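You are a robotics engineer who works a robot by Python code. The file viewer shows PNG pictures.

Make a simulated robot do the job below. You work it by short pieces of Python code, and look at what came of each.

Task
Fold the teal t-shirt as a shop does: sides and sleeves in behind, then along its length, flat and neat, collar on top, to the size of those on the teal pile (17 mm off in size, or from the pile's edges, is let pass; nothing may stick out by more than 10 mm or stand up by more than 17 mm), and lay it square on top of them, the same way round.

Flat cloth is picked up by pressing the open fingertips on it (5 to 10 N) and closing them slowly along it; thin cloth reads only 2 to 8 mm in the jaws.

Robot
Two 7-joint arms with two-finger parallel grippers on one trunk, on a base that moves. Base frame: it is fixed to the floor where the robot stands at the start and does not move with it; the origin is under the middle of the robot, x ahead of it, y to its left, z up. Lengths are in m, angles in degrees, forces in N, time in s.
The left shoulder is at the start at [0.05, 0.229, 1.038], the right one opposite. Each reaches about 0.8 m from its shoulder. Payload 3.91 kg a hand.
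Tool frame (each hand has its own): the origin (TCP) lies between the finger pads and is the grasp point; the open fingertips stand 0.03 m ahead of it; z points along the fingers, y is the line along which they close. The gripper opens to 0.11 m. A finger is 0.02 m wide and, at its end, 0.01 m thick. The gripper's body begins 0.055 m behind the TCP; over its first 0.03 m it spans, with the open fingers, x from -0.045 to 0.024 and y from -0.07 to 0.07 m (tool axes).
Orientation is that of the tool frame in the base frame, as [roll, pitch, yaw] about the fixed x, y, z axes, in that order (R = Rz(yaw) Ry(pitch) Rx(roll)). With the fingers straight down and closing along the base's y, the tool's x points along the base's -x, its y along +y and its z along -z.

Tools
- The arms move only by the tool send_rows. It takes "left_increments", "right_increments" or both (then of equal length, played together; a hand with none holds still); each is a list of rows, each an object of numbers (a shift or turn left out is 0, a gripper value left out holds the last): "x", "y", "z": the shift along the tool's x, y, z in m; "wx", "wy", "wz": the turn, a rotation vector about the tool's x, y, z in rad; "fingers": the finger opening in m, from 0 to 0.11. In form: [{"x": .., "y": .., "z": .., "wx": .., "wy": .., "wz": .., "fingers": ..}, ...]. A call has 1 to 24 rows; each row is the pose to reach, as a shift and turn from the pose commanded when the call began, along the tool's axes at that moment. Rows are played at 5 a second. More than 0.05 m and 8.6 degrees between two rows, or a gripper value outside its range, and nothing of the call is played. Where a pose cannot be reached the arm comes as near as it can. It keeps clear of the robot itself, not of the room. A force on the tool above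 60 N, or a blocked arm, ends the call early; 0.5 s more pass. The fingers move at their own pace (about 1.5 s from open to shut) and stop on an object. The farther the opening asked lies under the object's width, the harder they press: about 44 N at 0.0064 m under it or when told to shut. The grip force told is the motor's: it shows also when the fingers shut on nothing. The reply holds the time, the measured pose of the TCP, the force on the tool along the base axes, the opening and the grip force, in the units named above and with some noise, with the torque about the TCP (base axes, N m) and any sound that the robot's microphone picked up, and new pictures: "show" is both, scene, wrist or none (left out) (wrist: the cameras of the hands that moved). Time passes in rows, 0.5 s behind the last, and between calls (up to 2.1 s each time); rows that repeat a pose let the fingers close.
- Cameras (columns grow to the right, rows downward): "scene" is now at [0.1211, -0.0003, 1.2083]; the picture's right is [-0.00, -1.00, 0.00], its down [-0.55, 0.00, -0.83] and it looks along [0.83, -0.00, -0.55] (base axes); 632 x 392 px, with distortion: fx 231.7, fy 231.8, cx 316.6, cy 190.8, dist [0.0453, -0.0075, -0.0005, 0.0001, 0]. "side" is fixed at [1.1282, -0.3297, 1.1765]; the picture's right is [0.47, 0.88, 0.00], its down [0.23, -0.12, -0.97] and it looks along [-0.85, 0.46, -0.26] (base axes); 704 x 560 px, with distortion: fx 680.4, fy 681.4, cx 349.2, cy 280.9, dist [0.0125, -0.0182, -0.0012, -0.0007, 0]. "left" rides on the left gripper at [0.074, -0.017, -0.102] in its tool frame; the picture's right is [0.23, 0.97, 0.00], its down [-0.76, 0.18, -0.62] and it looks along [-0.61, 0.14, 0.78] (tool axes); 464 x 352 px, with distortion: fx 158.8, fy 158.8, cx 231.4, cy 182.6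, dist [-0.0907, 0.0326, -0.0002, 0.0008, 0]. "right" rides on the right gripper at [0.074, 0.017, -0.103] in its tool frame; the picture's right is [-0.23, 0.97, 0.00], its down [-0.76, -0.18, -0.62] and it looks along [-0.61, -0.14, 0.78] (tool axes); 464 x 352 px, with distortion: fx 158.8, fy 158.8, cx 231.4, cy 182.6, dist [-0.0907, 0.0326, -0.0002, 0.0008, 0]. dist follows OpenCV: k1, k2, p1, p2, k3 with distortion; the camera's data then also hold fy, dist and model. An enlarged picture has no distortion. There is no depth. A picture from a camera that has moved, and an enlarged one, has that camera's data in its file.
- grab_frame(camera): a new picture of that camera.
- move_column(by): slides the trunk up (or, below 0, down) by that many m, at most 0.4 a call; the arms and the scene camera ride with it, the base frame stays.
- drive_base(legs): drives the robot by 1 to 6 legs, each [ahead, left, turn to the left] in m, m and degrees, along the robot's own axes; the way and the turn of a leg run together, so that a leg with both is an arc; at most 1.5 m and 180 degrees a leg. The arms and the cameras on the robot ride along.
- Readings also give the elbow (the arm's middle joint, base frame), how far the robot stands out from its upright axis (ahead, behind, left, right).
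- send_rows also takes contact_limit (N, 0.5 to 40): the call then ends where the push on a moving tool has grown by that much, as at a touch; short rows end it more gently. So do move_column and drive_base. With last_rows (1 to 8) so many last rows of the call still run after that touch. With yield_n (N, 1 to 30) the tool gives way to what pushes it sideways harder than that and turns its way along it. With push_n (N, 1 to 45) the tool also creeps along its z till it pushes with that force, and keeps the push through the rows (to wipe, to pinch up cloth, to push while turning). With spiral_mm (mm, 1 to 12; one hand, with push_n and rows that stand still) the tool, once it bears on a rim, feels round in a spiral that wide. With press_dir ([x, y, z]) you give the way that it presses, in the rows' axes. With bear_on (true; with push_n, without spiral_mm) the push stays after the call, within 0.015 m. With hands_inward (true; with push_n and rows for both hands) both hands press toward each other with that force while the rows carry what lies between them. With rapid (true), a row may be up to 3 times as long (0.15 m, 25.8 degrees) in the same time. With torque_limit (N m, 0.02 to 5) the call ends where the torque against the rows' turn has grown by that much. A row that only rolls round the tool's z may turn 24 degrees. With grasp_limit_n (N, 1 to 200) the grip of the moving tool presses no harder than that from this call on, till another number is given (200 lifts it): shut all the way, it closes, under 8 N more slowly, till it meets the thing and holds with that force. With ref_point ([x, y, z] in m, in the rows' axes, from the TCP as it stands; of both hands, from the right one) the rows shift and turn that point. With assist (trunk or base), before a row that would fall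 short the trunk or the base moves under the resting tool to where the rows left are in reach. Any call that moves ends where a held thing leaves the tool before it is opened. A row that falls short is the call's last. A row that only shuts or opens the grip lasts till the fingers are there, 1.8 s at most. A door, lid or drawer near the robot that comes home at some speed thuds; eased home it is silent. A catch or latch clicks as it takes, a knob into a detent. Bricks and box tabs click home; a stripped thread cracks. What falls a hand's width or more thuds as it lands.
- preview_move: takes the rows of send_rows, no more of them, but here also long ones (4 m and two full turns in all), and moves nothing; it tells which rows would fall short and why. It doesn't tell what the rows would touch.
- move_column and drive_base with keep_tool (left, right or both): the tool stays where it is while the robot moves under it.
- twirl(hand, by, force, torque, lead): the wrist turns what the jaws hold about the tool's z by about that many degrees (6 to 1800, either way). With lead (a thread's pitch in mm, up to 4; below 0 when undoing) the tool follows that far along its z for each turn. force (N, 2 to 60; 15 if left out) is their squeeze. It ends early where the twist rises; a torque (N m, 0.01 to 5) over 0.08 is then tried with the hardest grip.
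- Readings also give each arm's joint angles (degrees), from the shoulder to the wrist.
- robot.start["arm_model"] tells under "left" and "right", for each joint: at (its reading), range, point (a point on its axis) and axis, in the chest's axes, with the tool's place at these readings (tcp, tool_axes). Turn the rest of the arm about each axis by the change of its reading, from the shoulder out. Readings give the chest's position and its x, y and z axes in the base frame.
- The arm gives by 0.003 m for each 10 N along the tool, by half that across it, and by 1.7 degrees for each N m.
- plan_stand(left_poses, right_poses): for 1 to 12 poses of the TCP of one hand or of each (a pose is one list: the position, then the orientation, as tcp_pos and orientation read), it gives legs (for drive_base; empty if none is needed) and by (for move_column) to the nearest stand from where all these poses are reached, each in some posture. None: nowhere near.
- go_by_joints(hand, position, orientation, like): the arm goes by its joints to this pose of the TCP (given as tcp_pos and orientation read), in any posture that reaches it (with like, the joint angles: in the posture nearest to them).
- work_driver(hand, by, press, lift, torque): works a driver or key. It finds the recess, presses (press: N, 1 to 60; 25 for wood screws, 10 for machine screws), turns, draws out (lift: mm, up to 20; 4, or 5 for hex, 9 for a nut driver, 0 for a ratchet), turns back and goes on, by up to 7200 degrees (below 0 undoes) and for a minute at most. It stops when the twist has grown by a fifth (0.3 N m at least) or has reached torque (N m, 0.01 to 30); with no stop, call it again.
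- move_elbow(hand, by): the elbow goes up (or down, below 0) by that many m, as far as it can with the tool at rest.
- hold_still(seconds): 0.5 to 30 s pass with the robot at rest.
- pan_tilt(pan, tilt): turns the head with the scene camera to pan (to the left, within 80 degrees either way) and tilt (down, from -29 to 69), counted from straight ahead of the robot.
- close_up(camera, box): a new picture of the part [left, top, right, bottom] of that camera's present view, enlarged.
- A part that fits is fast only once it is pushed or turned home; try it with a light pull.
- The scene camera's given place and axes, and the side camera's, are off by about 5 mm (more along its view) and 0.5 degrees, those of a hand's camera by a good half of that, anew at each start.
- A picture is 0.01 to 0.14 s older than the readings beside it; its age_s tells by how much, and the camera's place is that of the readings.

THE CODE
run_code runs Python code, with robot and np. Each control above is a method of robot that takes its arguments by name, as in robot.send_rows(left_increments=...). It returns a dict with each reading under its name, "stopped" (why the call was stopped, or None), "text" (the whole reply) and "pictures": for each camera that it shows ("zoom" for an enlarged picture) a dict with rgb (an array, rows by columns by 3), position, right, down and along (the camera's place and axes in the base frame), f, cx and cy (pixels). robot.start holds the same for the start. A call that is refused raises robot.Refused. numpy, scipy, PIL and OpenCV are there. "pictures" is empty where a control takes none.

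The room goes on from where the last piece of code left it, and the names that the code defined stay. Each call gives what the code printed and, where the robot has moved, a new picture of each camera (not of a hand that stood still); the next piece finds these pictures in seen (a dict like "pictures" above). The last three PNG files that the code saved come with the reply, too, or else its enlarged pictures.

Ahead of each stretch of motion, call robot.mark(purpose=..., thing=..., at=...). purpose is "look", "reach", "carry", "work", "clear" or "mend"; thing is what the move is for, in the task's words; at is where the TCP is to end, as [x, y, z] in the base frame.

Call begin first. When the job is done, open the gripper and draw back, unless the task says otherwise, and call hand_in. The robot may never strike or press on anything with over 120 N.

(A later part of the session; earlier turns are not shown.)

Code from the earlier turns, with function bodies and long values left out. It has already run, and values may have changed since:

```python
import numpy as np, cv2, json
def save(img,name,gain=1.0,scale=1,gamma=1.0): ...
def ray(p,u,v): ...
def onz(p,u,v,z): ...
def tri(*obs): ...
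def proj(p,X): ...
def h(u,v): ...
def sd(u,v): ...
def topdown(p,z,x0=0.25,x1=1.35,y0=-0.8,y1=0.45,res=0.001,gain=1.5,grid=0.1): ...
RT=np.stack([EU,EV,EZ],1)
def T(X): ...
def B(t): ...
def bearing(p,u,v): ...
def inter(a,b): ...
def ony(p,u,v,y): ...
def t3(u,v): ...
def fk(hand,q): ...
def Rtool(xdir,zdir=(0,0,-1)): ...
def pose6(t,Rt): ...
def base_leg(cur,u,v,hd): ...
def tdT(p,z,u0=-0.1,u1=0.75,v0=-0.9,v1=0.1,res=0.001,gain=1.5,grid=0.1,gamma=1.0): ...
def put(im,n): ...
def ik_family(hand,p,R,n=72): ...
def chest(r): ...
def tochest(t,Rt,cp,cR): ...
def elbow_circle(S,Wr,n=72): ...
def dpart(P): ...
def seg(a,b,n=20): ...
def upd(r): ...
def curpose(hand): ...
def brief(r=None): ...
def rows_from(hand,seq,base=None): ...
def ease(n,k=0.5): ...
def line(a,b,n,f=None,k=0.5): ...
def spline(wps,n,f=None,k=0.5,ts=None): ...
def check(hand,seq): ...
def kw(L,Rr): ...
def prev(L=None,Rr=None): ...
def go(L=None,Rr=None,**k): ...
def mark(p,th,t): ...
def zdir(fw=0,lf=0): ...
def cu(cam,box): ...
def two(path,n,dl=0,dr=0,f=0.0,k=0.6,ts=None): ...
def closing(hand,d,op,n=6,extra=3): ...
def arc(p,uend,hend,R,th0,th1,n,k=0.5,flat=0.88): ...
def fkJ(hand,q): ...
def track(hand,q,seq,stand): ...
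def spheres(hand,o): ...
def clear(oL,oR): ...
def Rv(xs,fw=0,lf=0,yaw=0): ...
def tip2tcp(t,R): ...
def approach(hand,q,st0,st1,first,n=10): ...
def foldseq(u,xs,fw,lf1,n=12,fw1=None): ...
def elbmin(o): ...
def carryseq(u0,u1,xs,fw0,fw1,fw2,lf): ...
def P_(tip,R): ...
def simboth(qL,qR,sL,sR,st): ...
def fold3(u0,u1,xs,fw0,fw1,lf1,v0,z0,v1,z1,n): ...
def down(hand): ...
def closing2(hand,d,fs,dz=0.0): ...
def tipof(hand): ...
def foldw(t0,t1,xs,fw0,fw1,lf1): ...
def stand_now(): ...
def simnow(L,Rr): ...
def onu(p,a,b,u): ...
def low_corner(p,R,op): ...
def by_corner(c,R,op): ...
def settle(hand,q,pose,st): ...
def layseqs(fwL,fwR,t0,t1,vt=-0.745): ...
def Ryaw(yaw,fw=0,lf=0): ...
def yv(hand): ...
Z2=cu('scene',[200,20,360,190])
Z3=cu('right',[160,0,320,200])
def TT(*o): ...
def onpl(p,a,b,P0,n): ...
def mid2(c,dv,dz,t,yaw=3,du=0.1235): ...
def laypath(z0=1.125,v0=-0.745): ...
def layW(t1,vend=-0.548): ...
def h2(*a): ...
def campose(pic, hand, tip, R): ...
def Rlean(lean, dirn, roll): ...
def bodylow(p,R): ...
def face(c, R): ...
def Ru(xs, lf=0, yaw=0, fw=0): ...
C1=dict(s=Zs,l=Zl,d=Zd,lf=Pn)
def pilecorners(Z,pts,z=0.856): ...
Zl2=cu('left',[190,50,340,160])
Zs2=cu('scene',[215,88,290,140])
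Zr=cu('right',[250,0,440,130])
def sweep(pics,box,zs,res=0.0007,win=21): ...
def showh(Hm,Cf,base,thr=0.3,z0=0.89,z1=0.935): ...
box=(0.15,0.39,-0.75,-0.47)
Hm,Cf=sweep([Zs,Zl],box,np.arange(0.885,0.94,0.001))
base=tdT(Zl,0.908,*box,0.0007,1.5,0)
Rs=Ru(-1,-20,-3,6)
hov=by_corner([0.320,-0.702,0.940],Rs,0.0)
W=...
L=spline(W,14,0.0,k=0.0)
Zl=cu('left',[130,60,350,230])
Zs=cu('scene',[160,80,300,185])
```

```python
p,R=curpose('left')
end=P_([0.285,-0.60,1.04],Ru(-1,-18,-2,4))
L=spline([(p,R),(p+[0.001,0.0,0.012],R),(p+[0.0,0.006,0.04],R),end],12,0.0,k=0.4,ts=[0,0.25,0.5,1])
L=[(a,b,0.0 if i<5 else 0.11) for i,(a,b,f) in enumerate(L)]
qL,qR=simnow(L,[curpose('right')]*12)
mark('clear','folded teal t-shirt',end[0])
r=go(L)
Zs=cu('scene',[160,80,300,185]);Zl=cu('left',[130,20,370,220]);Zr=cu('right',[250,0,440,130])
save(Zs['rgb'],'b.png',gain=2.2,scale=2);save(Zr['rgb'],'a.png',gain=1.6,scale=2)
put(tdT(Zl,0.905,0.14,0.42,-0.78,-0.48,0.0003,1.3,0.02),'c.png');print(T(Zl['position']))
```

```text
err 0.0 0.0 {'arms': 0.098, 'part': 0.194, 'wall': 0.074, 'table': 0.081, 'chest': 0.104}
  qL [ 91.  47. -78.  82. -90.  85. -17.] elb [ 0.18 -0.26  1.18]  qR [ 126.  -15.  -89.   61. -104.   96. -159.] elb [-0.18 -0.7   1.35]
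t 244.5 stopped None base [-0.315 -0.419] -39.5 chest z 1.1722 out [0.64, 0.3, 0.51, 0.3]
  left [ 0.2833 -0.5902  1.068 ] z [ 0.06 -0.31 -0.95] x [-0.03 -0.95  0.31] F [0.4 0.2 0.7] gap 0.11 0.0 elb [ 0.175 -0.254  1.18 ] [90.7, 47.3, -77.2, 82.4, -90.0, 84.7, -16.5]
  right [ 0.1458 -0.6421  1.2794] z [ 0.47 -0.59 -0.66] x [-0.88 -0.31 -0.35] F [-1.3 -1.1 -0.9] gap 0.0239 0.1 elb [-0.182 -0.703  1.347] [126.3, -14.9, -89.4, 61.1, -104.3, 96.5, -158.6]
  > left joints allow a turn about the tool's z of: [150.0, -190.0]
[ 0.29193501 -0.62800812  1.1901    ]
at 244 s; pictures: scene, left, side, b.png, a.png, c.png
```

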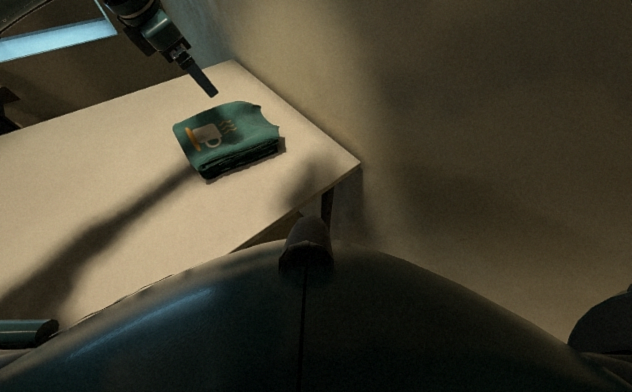

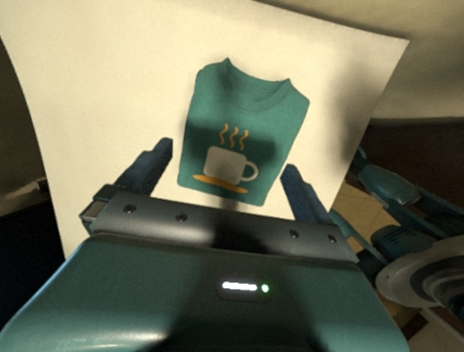

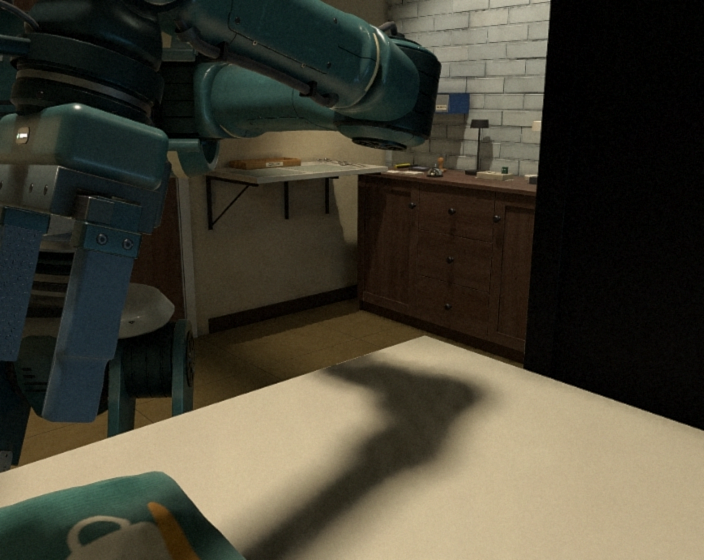

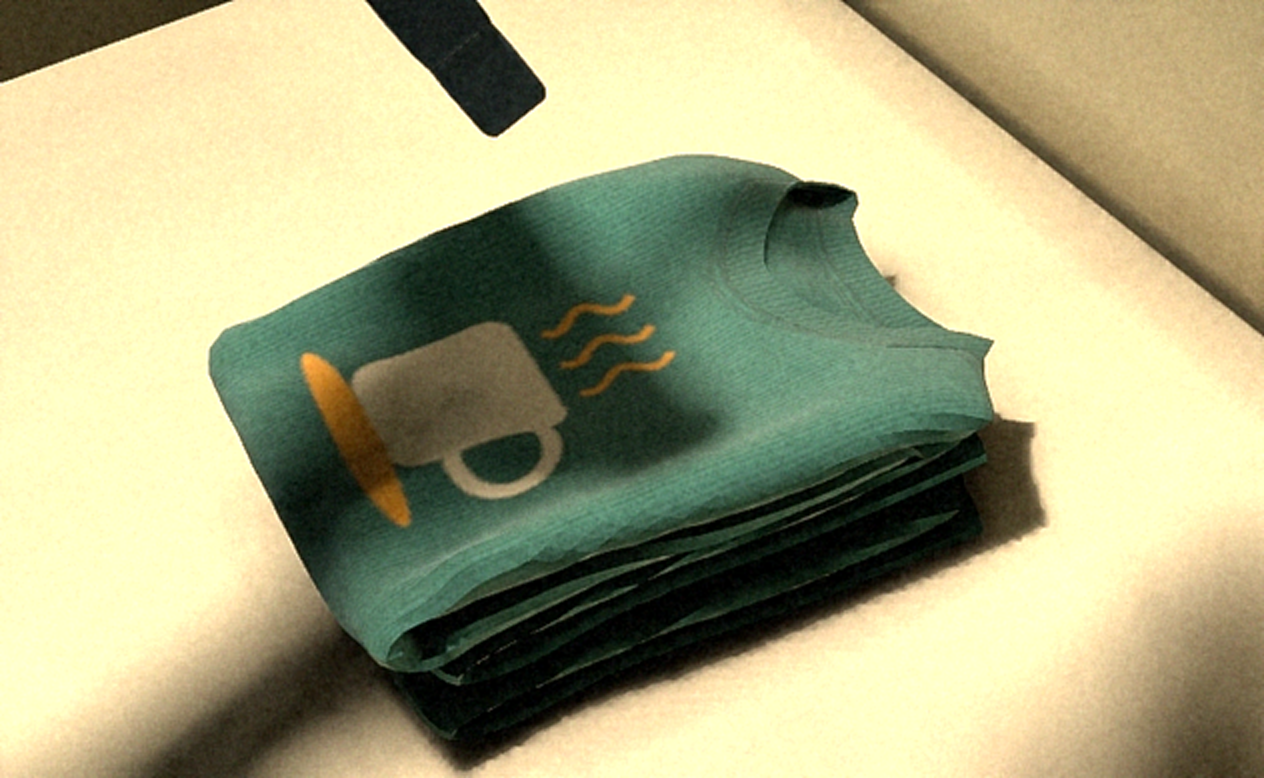

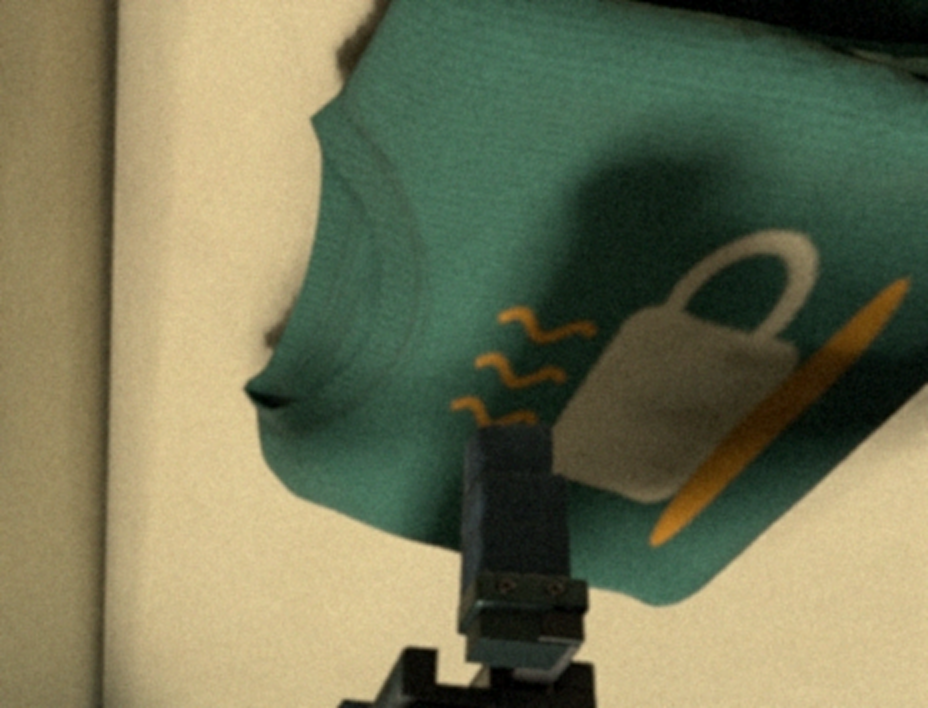

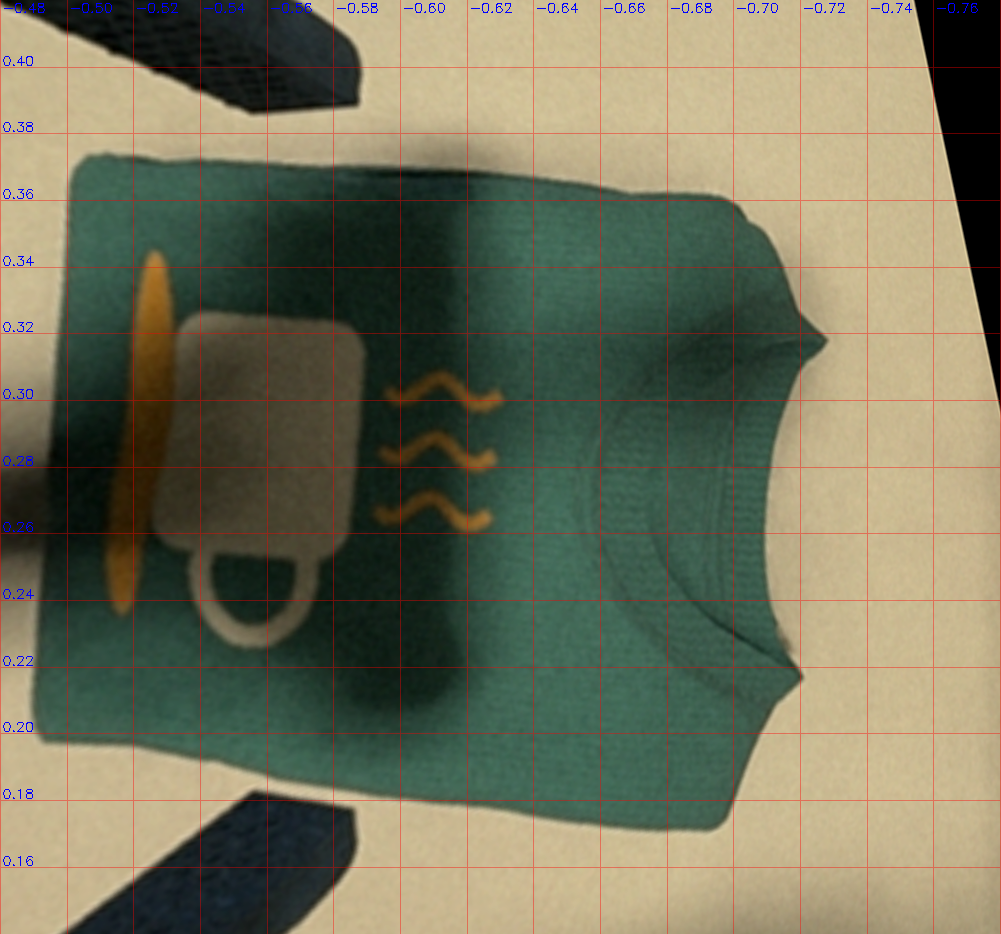

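```python
F1=dict(s=cu('scene',[165,92,290,180]),l=cu('left',[160,45,330,215]),r=cu('right',[270,0,464,140]),d=cu('side',[0,450,260,560]),
        sf=robot.grab_frame(camera='scene')['pictures']['scene'],lf=robot.grab_frame(camera='left')['pictures']['left'],rf=robot.grab_frame(camera='right')['pictures']['right'])
put(np.hstack([tdT(F1['sf'],0.85,-0.03,0.5,-0.87,-0.35,0.001,1.8,0.05),tdT(F1['lf'],0.85,-0.03,0.5,-0.87,-0.35,0.001,1.1,0.05)]),'a.png')
put(np.hstack([tdT(F1['s'],0.908,0.15,0.40,-0.75,-0.47,0.0005,2.2,0.02),tdT(F1['l'],0.908,0.15,0.40,-0.75,-0.47,0.0005,1.6,0.02)]),'b.png')
save(F1['d']['rgb'],'c.png',gain=1.8,scale=1.5)
```

```text
at 244 s; pictures: a.png, b.png, c.png
```

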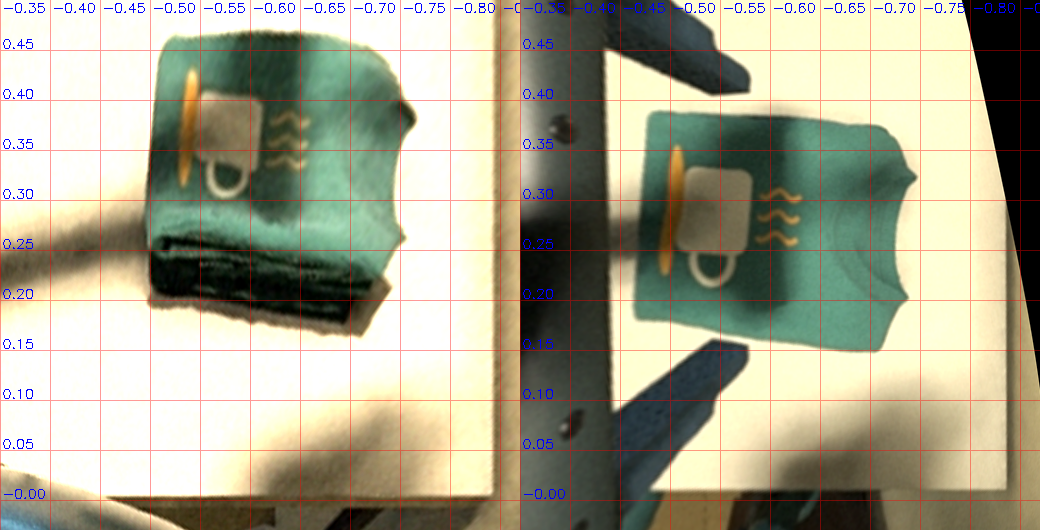

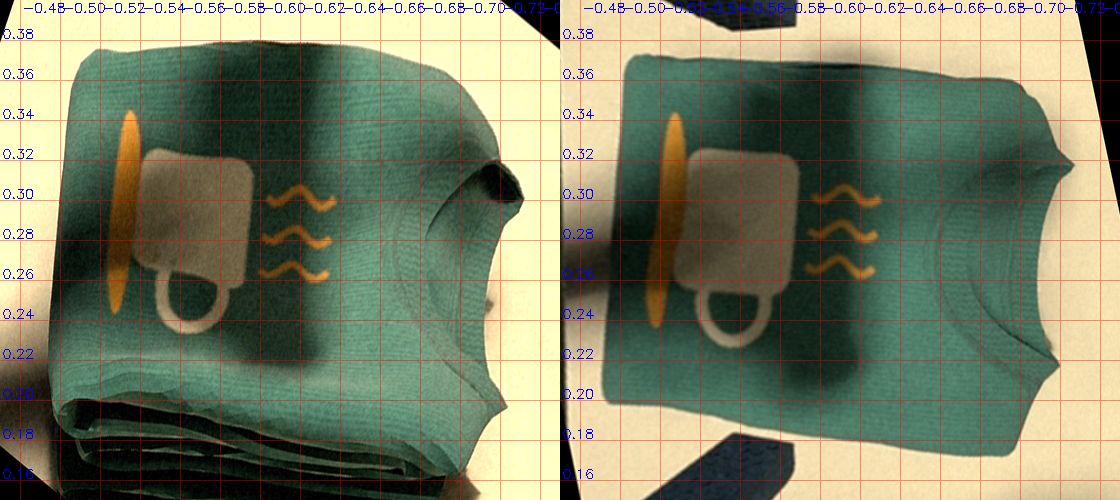

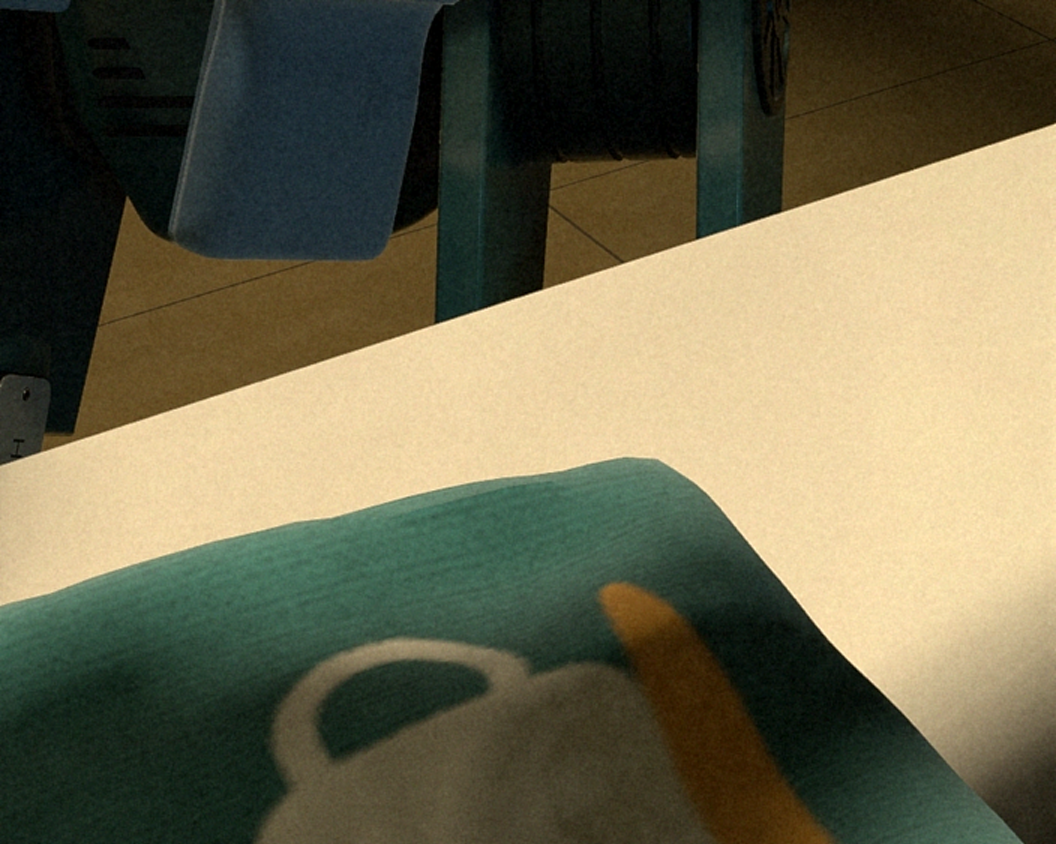

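```python
def shifted(p,d):
    q=dict(p);q['position']=np.array(p['position'])+RT@np.array(d,float);return q
box=(0.15,0.39,-0.75,-0.47)
best=None
for dv in (-0.009,-0.008,-0.007,-0.006,-0.005):
    Hm,Cf=sweep([F1['s'],shifted(F1['l'],[0,dv,0])],box,np.arange(0.89,0.935,0.001),res=0.0007,win=15)
    sc_=Cf[60:290,60:330].mean();print(dv,sc_.round(3))
    if best is None or sc_>best[0]: best=(sc_,dv,Hm,Cf)
_,dv,Hm,Cf=best
base=tdT(shifted(F1['l'],[0,dv,0]),0.908,*box,0.0007,1.5,0)
put(cv2.resize(np.hstack([showh(Hm,Cf,base,0.35),base]),None,fx=1.6,fy=1.6),'a.png')
Zs=F1['s'];save(Zs['rgb'],'b.png',gain=2.4,scale=2,gamma=0.85)
```

```text
-0.009 0.422
-0.008 0.452
-0.007 0.446
-0.006 0.42
-0.005 0.405
at 244 s; pictures: a.png, b.png
```

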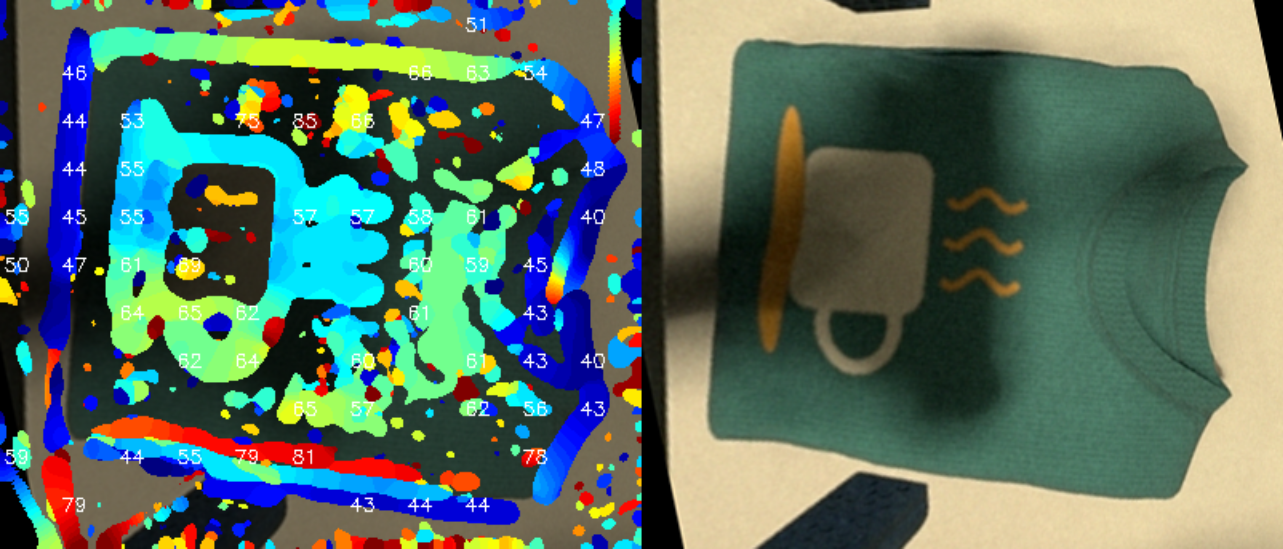

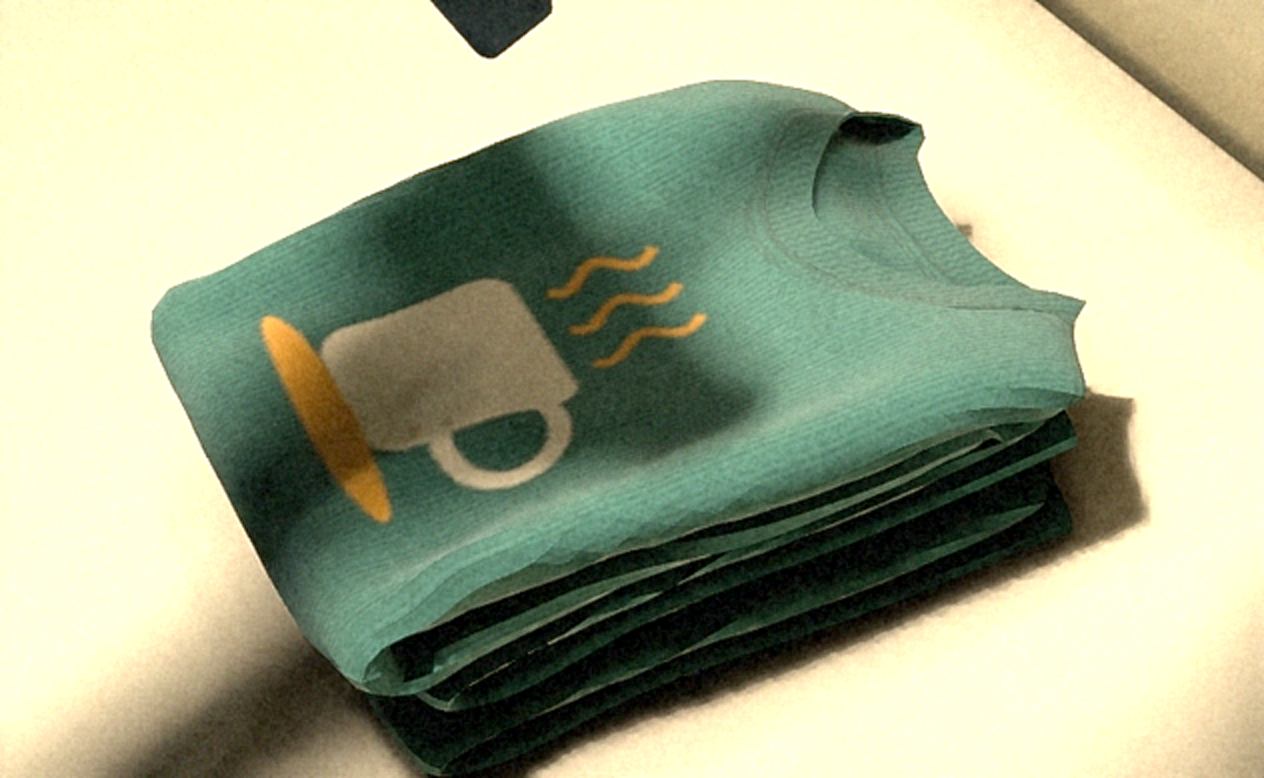

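```python
Zd=F1['d'];Zs=F1['s'];Zl=shifted(F1['l'],[0,-0.0077,0])
save(F1['l']['rgb'],'a.png',gain=1.6,scale=2)
# references: saucer near end, handle tip
ps=onz(Zs,386/2,521/2,0.914);print('saucer near (scene, z .914)',T(ps).round(4))
o,d=ray(Zd,607/1.5,588/1.5);t_=(ps-o)@d;err=ps-(o+d*t_);print('side offset',(err@RT).round(4))
Zd2=dict(Zd);Zd2['position']=np.array(Zd['position'])+err
print('handle top via side',T(onz(Zd2,400/1.5,640/1.5,0.913)).round(4),' via scene',T(onz(Zs,505/2,489/2,0.913)).round(4))
for (a,b,u) in [(640,457,0.21),(500,480,0.205),(310,520,0.20),(200,545,0.197),(50,590,0.195)]:
    print('near ridge',[onu(Zd2,a/1.5,b/1.5,uu).round(4) for uu in (u-0.006,u,u+0.008)])
for (a,b,u) in [(180,283,0.366),(350,200,0.36),(450,162,0.356),(600,113,0.352),(710,81,0.346),(800,90,0.336),(860,111,0.322)]:
    print('far ridge',[onu(Zs,a/2,b/2,uu).round(4) for uu in (u-0.006,u,u+0.006)])
```

```text
saucer near (scene, z .914) [ 0.2359 -0.5265  0.914 ]
side offset [ 0.0023 -0.0001 -0.0035]
handle top via side [ 0.2264 -0.557   0.913 ]  via scene [ 0.2278 -0.5564  0.913 ]
near ridge [array([ 0.204 , -0.5053,  0.9154]), array([ 0.21  , -0.5079,  0.9191]), array([ 0.218 , -0.5114,  0.924 ])]
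near ridge [array([ 0.199 , -0.5285,  0.9177]), array([ 0.205 , -0.5307,  0.9214]), array([ 0.213 , -0.5337,  0.9262])]
near ridge [array([ 0.194 , -0.5588,  0.92  ]), array([ 0.2   , -0.5606,  0.9235]), array([ 0.208 , -0.563 ,  0.9282])]
near ridge [array([ 0.191 , -0.5754,  0.9207]), array([ 0.197 , -0.577 ,  0.9242]), array([ 0.205 , -0.579 ,  0.9289])]
near ridge [array([ 0.189 , -0.5977,  0.921 ]), array([ 0.195 , -0.5989,  0.9244]), array([ 0.203 , -0.6006,  0.9291])]
far ridge [array([ 0.36  , -0.5205,  0.9181]), array([ 0.366 , -0.5209,  0.9141]), array([ 0.372 , -0.5212,  0.9102])]
far ridge [array([ 0.354 , -0.5725,  0.9251]), array([ 0.36  , -0.5734,  0.9212]), array([ 0.366 , -0.5743,  0.9173])]
far ridge [array([ 0.35  , -0.6026,  0.9264]), array([ 0.356 , -0.6038,  0.9225]), array([ 0.362 , -0.605 ,  0.9185])]
far ridge [array([ 0.346 , -0.6491,  0.9245]), array([ 0.352 , -0.6508,  0.9206]), array([ 0.358 , -0.6524,  0.9166])]
far ridge [array([ 0.34  , -0.6834,  0.9239]), array([ 0.346 , -0.6855,  0.9198]), array([ 0.352 , -0.6875,  0.9158])]
far ridge [array([ 0.33  , -0.7073,  0.9155]), array([ 0.336 , -0.7096,  0.9113]), array([ 0.342 , -0.712 ,  0.9071])]
far ridge [array([ 0.316 , -0.7195,  0.9099]), array([ 0.322 , -0.722 ,  0.9056]), array([ 0.328 , -0.7245,  0.9013])]
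at 244 s; pictures: a.png
```

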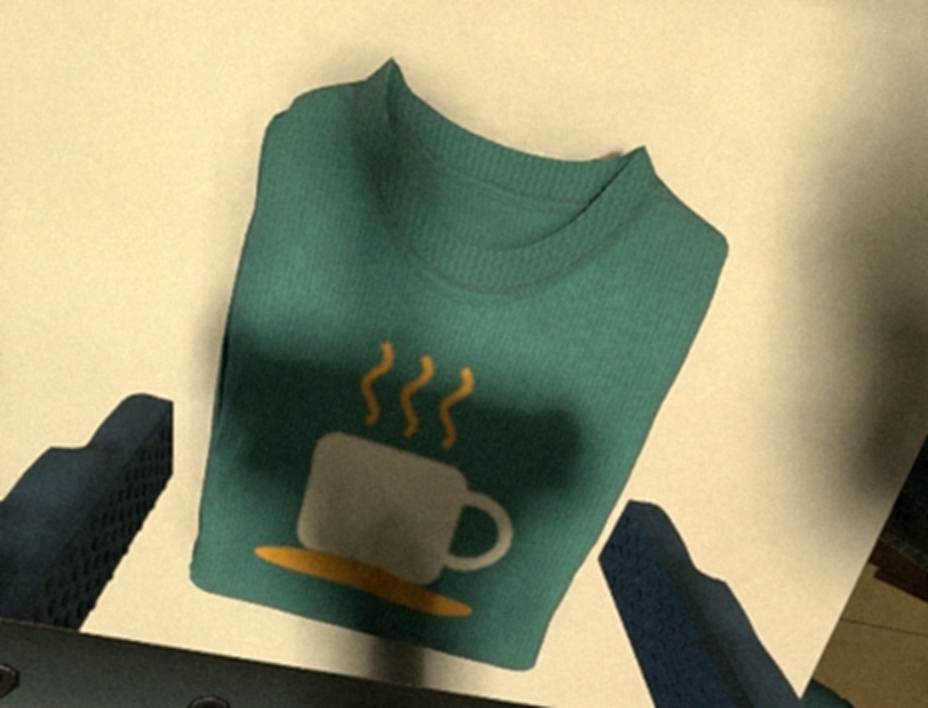

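```python
Zn=cu('scene',[160,80,300,185])
def pt(Z,a,b,z): return T(onz(Z,a/2,b/2,z))[:2]
a0,b0=pt(C1['s'],505,643,0.874),pt(C1['s'],985,398,0.877)
a1,b1=pt(Zn,460,684,0.874),pt(Zn,986,464,0.877)
ang=np.arctan2(*(b1-a1)[::-1])-np.arctan2(*(b0-a0)[::-1]);print('turn',np.degrees(ang),np.linalg.norm(b0-a0),np.linalg.norm(b1-a1))
Rm=np.array([[np.cos(ang),-np.sin(ang)],[np.sin(ang),np.cos(ang)]]);mv=lambda p:(np.array(p)-(a0+b0)/2)@Rm.T+(a1+b1)/2
print('pile centre shift',(mv([0.297,-0.627])-[0.297,-0.627]).round(4))
# pile top shirt outline (scene frame, before it moved)
out=np.array([[0.205,-0.523],[0.24,-0.518],[0.34,-0.515],[0.374,-0.518],[0.385,-0.60],[0.394,-0.70],[0.388,-0.716],[0.358,-0.739],[0.335,-0.728],[0.30,-0.726],[0.275,-0.731],[0.259,-0.743],[0.213,-0.717],[0.207,-0.72],[0.208,-0.60]])
O=mv(out)
box=(0.15,0.40,-0.76,-0.47);res=0.0004
im=tdT(Zl,0.903,*box,res,1.6,0.02)
cv2.polylines(im,[np.round(np.stack([(box[3]-O[:,1])/res,(box[1]-O[:,0])/res],1)).astype(np.int32)],True,(255,255,0),1)
put(im,'a.png')
Z2=cu('scene',[185,150,230,183]);save(Z2['rgb'],'b.png',gain=3.2,scale=1.6,gamma=0.75)
Z3=cu('scene',[245,120,290,155]);save(Z3['rgb'],'c.png',gain=3.2,scale=1.6,gamma=0.75)
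```

```text
turn -6.642323173616474 0.18822445619212094 0.1898419309932362
pile centre shift [-0.0187  0.0088]
Traceback (most recent call last):
  File "code139", line 13, in <module>
    im=tdT(Zl,0.903,*box,res,1.6,0.02)
  File "code11", line 5, in tdT
    P=B(np.stack([U.ravel(),V.ravel(),np.full(U.size,z)],1))
  File "code5", line 7, in B
    def B(t): return np.array(t)@RT.T+O
                     ~~~~~~~~~~~~~~~~^~
ValueError: operands could not be broadcast together with shapes (453125,3) (15,2)
at 244 s; pictures: 454_zoom.png
```

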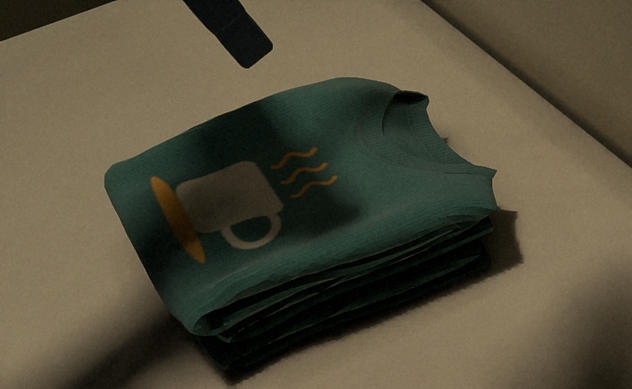

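```python
OUT=O.copy();O=np.array([0.3727,0.2057,0.0]);print(curpose('left')[0].round(4))
im=tdT(Zl,0.903,*box,res,1.6,0.02)
cv2.polylines(im,[np.round(np.stack([(box[3]-OUT[:,1])/res,(box[1]-OUT[:,0])/res],1)).astype(np.int32)],True,(255,255,0),1)
put(im,'a.png')
Z2=cu('scene',[185,150,230,183]);save(Z2['rgb'],'b.png',gain=3.2,scale=1.6,gamma=0.75)
Z3=cu('scene',[245,120,290,155]);save(Z3['rgb'],'c.png',gain=3.2,scale=1.6,gamma=0.75)
```

```text
[ 0.2833 -0.5902  1.068 ]
at 244 s; pictures: a.png, b.png, c.png
```

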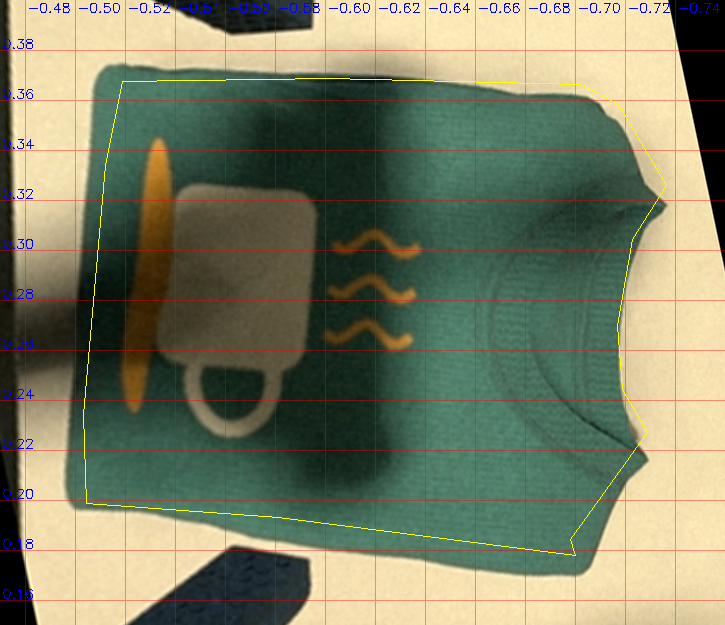

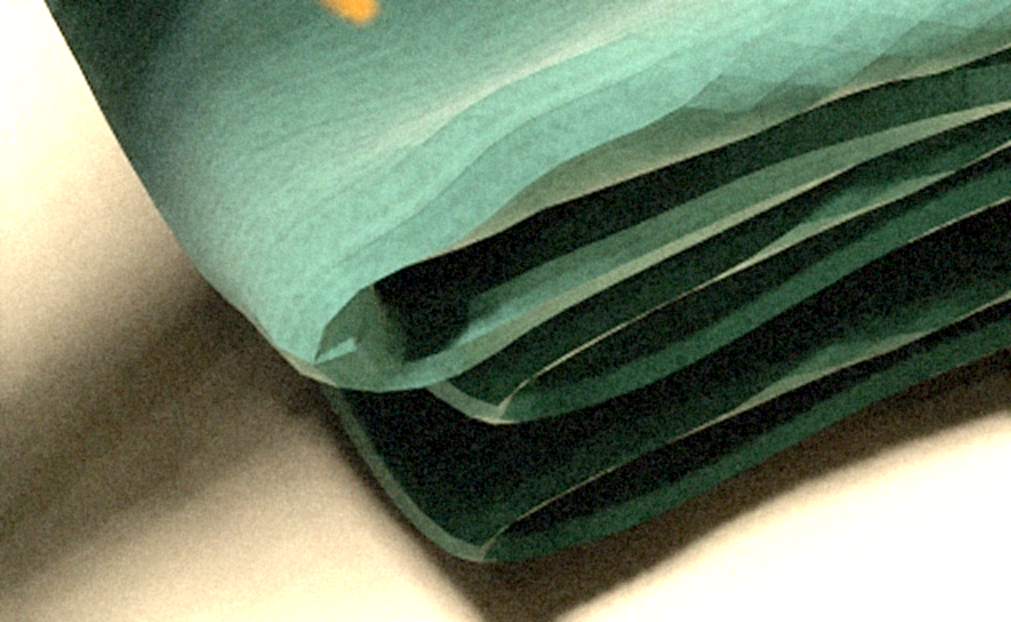

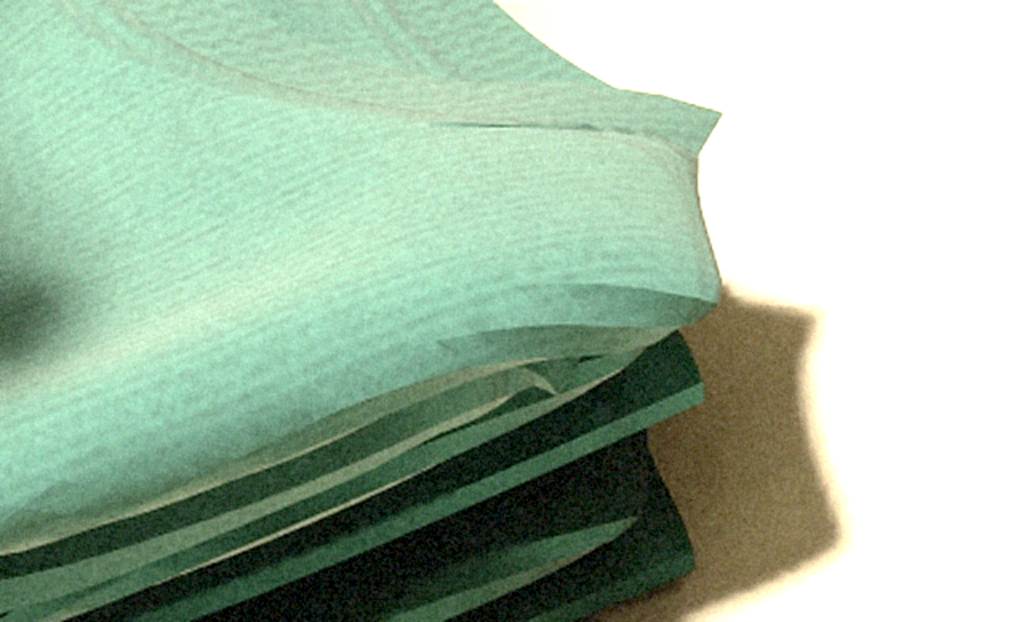

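```python
print(curpose('left')); print(curpose('right'))
```

```text
(array([ 0.28327222, -0.59020804,  1.068     ]), array([[-0.03315355, -0.99750526,  0.06232252],
       [-0.94939335,  0.01194486, -0.31386236],
       [ 0.31233492, -0.06957424, -0.94742088]]))
(array([ 0.14584729, -0.64207894,  1.2794    ]), array([[-0.88463809,  0.00221514,  0.46627303],
       [-0.31153025,  0.74123651, -0.59457325],
       [-0.34693565, -0.6712403 , -0.65503597]]))
at 244 s; pictures: none, as the robot has not moved
```

```python
a=curpose('left'); rp=curpose('right')
for tip,R in [((0.25,-0.40,1.08),Ru(-1,-10,-2,4)),((0.22,-0.38,1.10),Ru(-1,-5,-2,4))]:
    b=P_(np.array(tip),R)
    n=9
    L=line(a,b,n,0.11)
    Rr=[(rp[0],rp[1],0.11)]*n
    print(tip)
    try:
        print(simnow(L,Rr))
    except Exception as e:
        print('sim err',e)
    prev(L,Rr)
```

```text
(0.25, -0.4, 1.08)
err 0.001 0.0 {'arms': 0.097, 'part': 0.046, 'wall': 0.074, 'table': 0.223, 'chest': 0.104}
  qL [ 96.  77. -74. 106. -82. 100. -21.] elb [ 0.12 -0.1   1.19]  qR [ 126.  -15.  -89.   61. -104.   97. -159.] elb [-0.18 -0.7   1.35]
(array([ 95.89635064,  76.5547919 , -73.67097635, 105.83617933,
       -82.39536742, 100.01119155, -21.02800928]), array([ 126.33740419,  -14.95352105,  -89.34387494,   60.97748902,
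       -104.25813059,   96.52817338, -158.60233776]))
[(np.float64(0.0289), np.float64(1.2)), (0, 0)] every row is in reach
(0.22, -0.38, 1.1)
err 0.0 0.0 {'arms': 0.092, 'part': 0.043, 'wall': 0.074, 'table': 0.224, 'chest': 0.104}
  qL [100.  77. -73. 111. -80. 108. -16.] elb [ 0.12 -0.1   1.19]  qR [ 126.  -15.  -89.   61. -104.   97. -159.] elb [-0.18 -0.7   1.35]
(array([ 99.91122201,  77.2314892 , -73.0250694 , 110.79666621,
       -80.33075818, 108.00376106, -16.49754998]), array([ 126.33740419,  -14.95352105,  -89.34387494,   60.97748902,
       -104.25813059,   96.52817338, -158.60233776]))
[(np.float64(0.0329), np.float64(1.9)), (0, 0)] every row is in reach
at 244 s; pictures: scene, side
```

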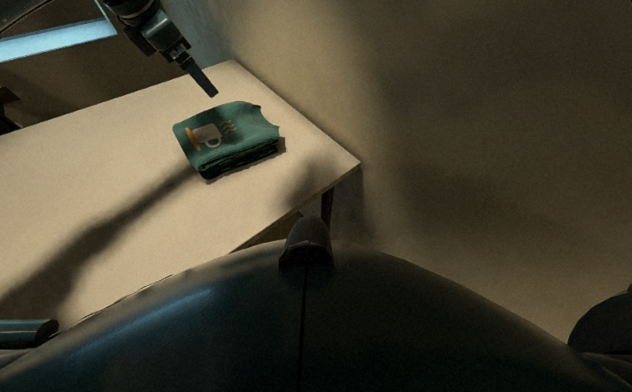

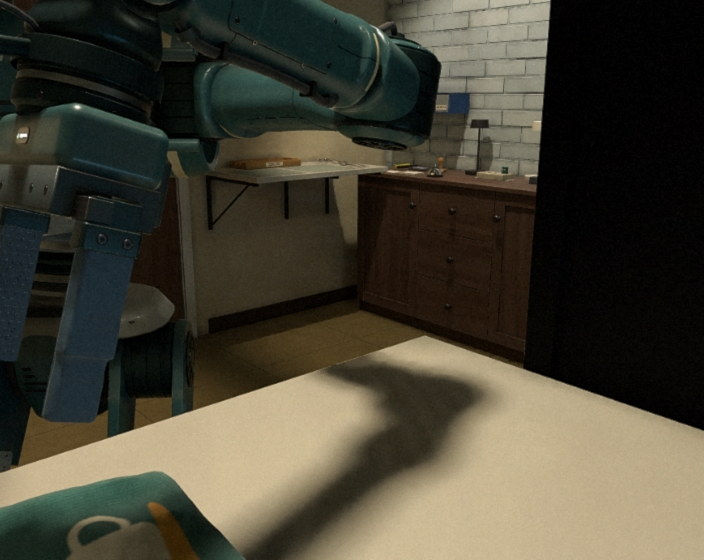

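```python
for tip,R in [((0.24,-0.45,1.09),Ru(-1,-14,-2,4)),((0.22,-0.46,1.10),Ru(-1,-18,-2,4)),((0.25,-0.48,1.10),Ru(-1,-18,-2,4))]:
    b=P_(np.array(tip),R)
    n=7
    L=line(a,b,n,0.11)
    Rr=[(rp[0],rp[1],0.11)]*n
    print(tip); simnow(L,Rr); prev(L,Rr)
```

```text
(0.24, -0.45, 1.09)
err 0.0 0.0 {'arms': 0.094, 'part': 0.07, 'wall': 0.074, 'table': 0.225, 'chest': 0.104}
  qL [ 96.  71. -73. 105. -82.  97. -15.] elb [ 0.14 -0.13  1.19]  qR [ 126.  -15.  -89.   61. -104.   97. -159.] elb [-0.18 -0.7   1.35]
[(np.float64(0.0297), np.float64(0.8)), (0, 0)] every row is in reach
(0.22, -0.46, 1.1)
err 0.0 0.0 {'arms': 0.088, 'part': 0.064, 'wall': 0.074, 'table': 0.225, 'chest': 0.104}
  qL [ 96.  72. -71. 109. -80.  94. -12.] elb [ 0.14 -0.12  1.19]  qR [ 126.  -15.  -89.   61. -104.   97. -159.] elb [-0.18 -0.7   1.35]
[(np.float64(0.0302), np.float64(0.1)), (0, 0)] every row is in reach
(0.25, -0.48, 1.1)
err 0.001 0.0 {'arms': 0.094, 'part': 0.088, 'wall': 0.074, 'table': 0.225, 'chest': 0.104}
  qL [ 96.  67. -72. 101. -82.  94. -16.] elb [ 0.15 -0.15  1.19]  qR [ 126.  -15.  -89.   61. -104.   97. -159.] elb [-0.18 -0.7   1.35]
[(np.float64(0.0253), np.float64(0.1)), (0, 0)] every row is in reach
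at 244 s; pictures: scene, side
```

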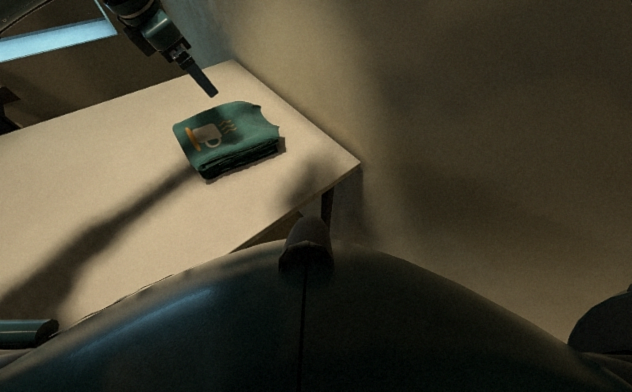

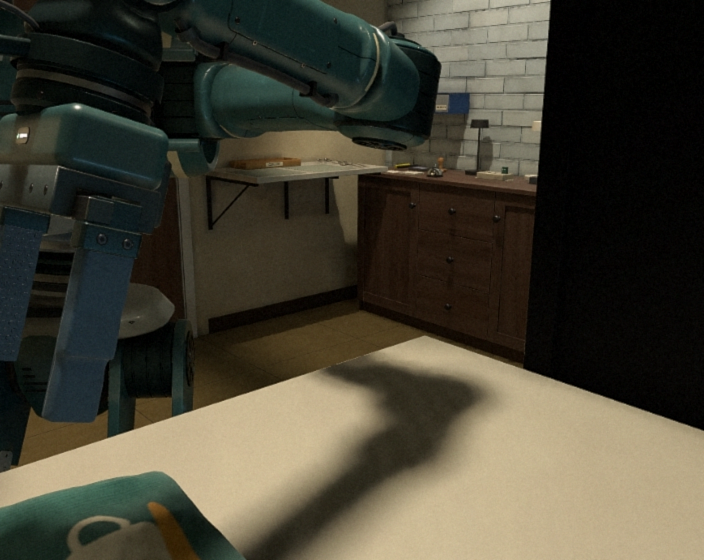

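```python
b=P_(np.array((0.24,-0.45,1.09)),Ru(-1,-14,-2,4))
n=7
L=line(a,b,n,0.11); Rr=[(rp[0],rp[1],0.11)]*n
mark('clear','folded teal t-shirt',b[0])
go(L,Rr)
z=cu('scene',[160,80,300,185])
save(z['rgb'],'final.png',1.6,1)
```

```text
t 246.3 stopped None base [-0.315 -0.419] -39.5 chest z 1.1722 out [0.56, 0.3, 0.58, 0.3]
  left [ 0.2391 -0.4428  1.1194] z [ 0.06 -0.24 -0.97] x [-0.04 -0.97  0.24] F [ 0.5 -0.   0.9] gap 0.11 0.1 elb [ 0.141 -0.133  1.189] [94.9, 70.5, -71.5, 104.8, -82.0, 97.4, -15.7]
  right [ 0.1458 -0.6423  1.2792] z [ 0.47 -0.59 -0.66] x [-0.88 -0.31 -0.35] F [-1.  -1.  -0.8] gap 0.11 0.0 elb [-0.182 -0.703  1.347] [126.3, -14.9, -89.4, 61.0, -104.3, 96.4, -158.6]
  > left joints allow a turn about the tool's z of: [150.0, -180.0]
  > right joints allow a turn about the tool's z of: [340.0, -10.0]
at 246 s; pictures: scene, right, left, side, final.png
```

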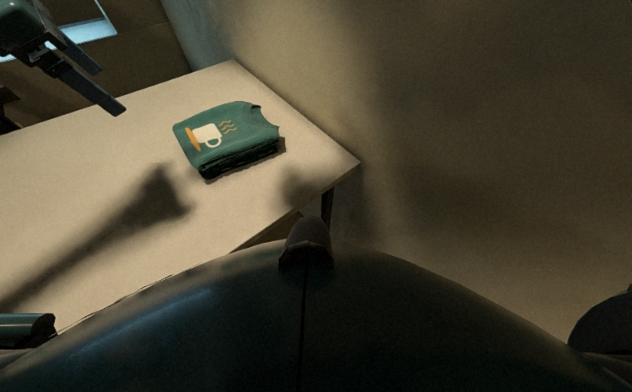

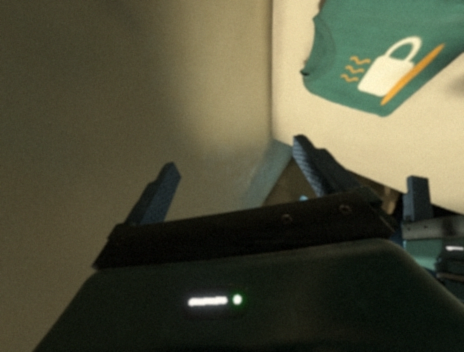

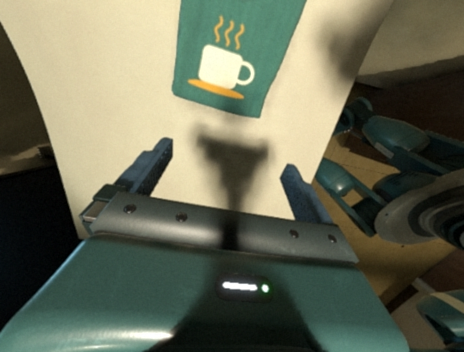

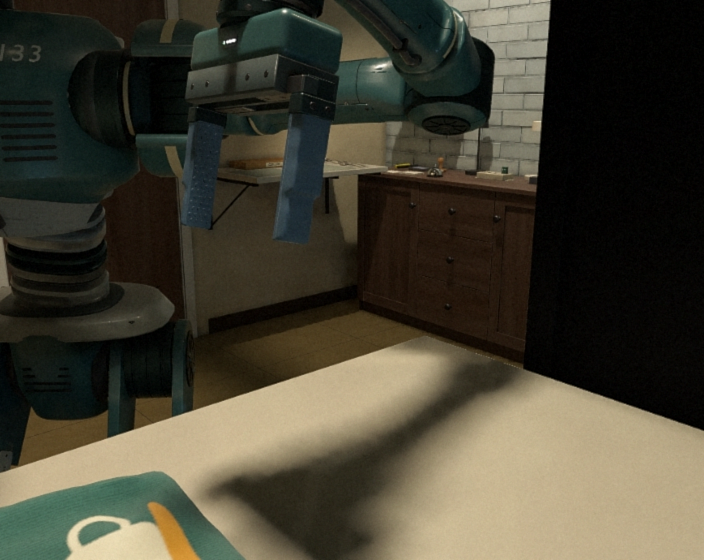

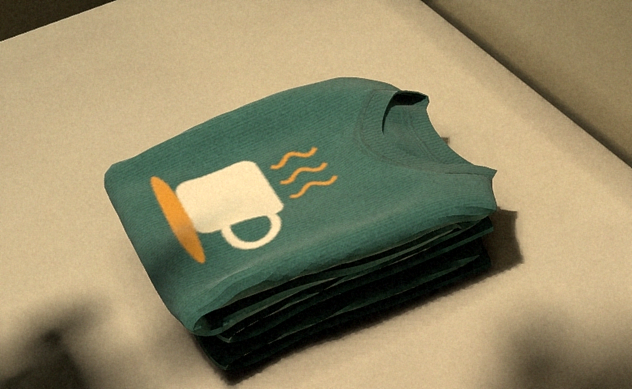

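Request:
hand_in()

```text
Handed in.
```

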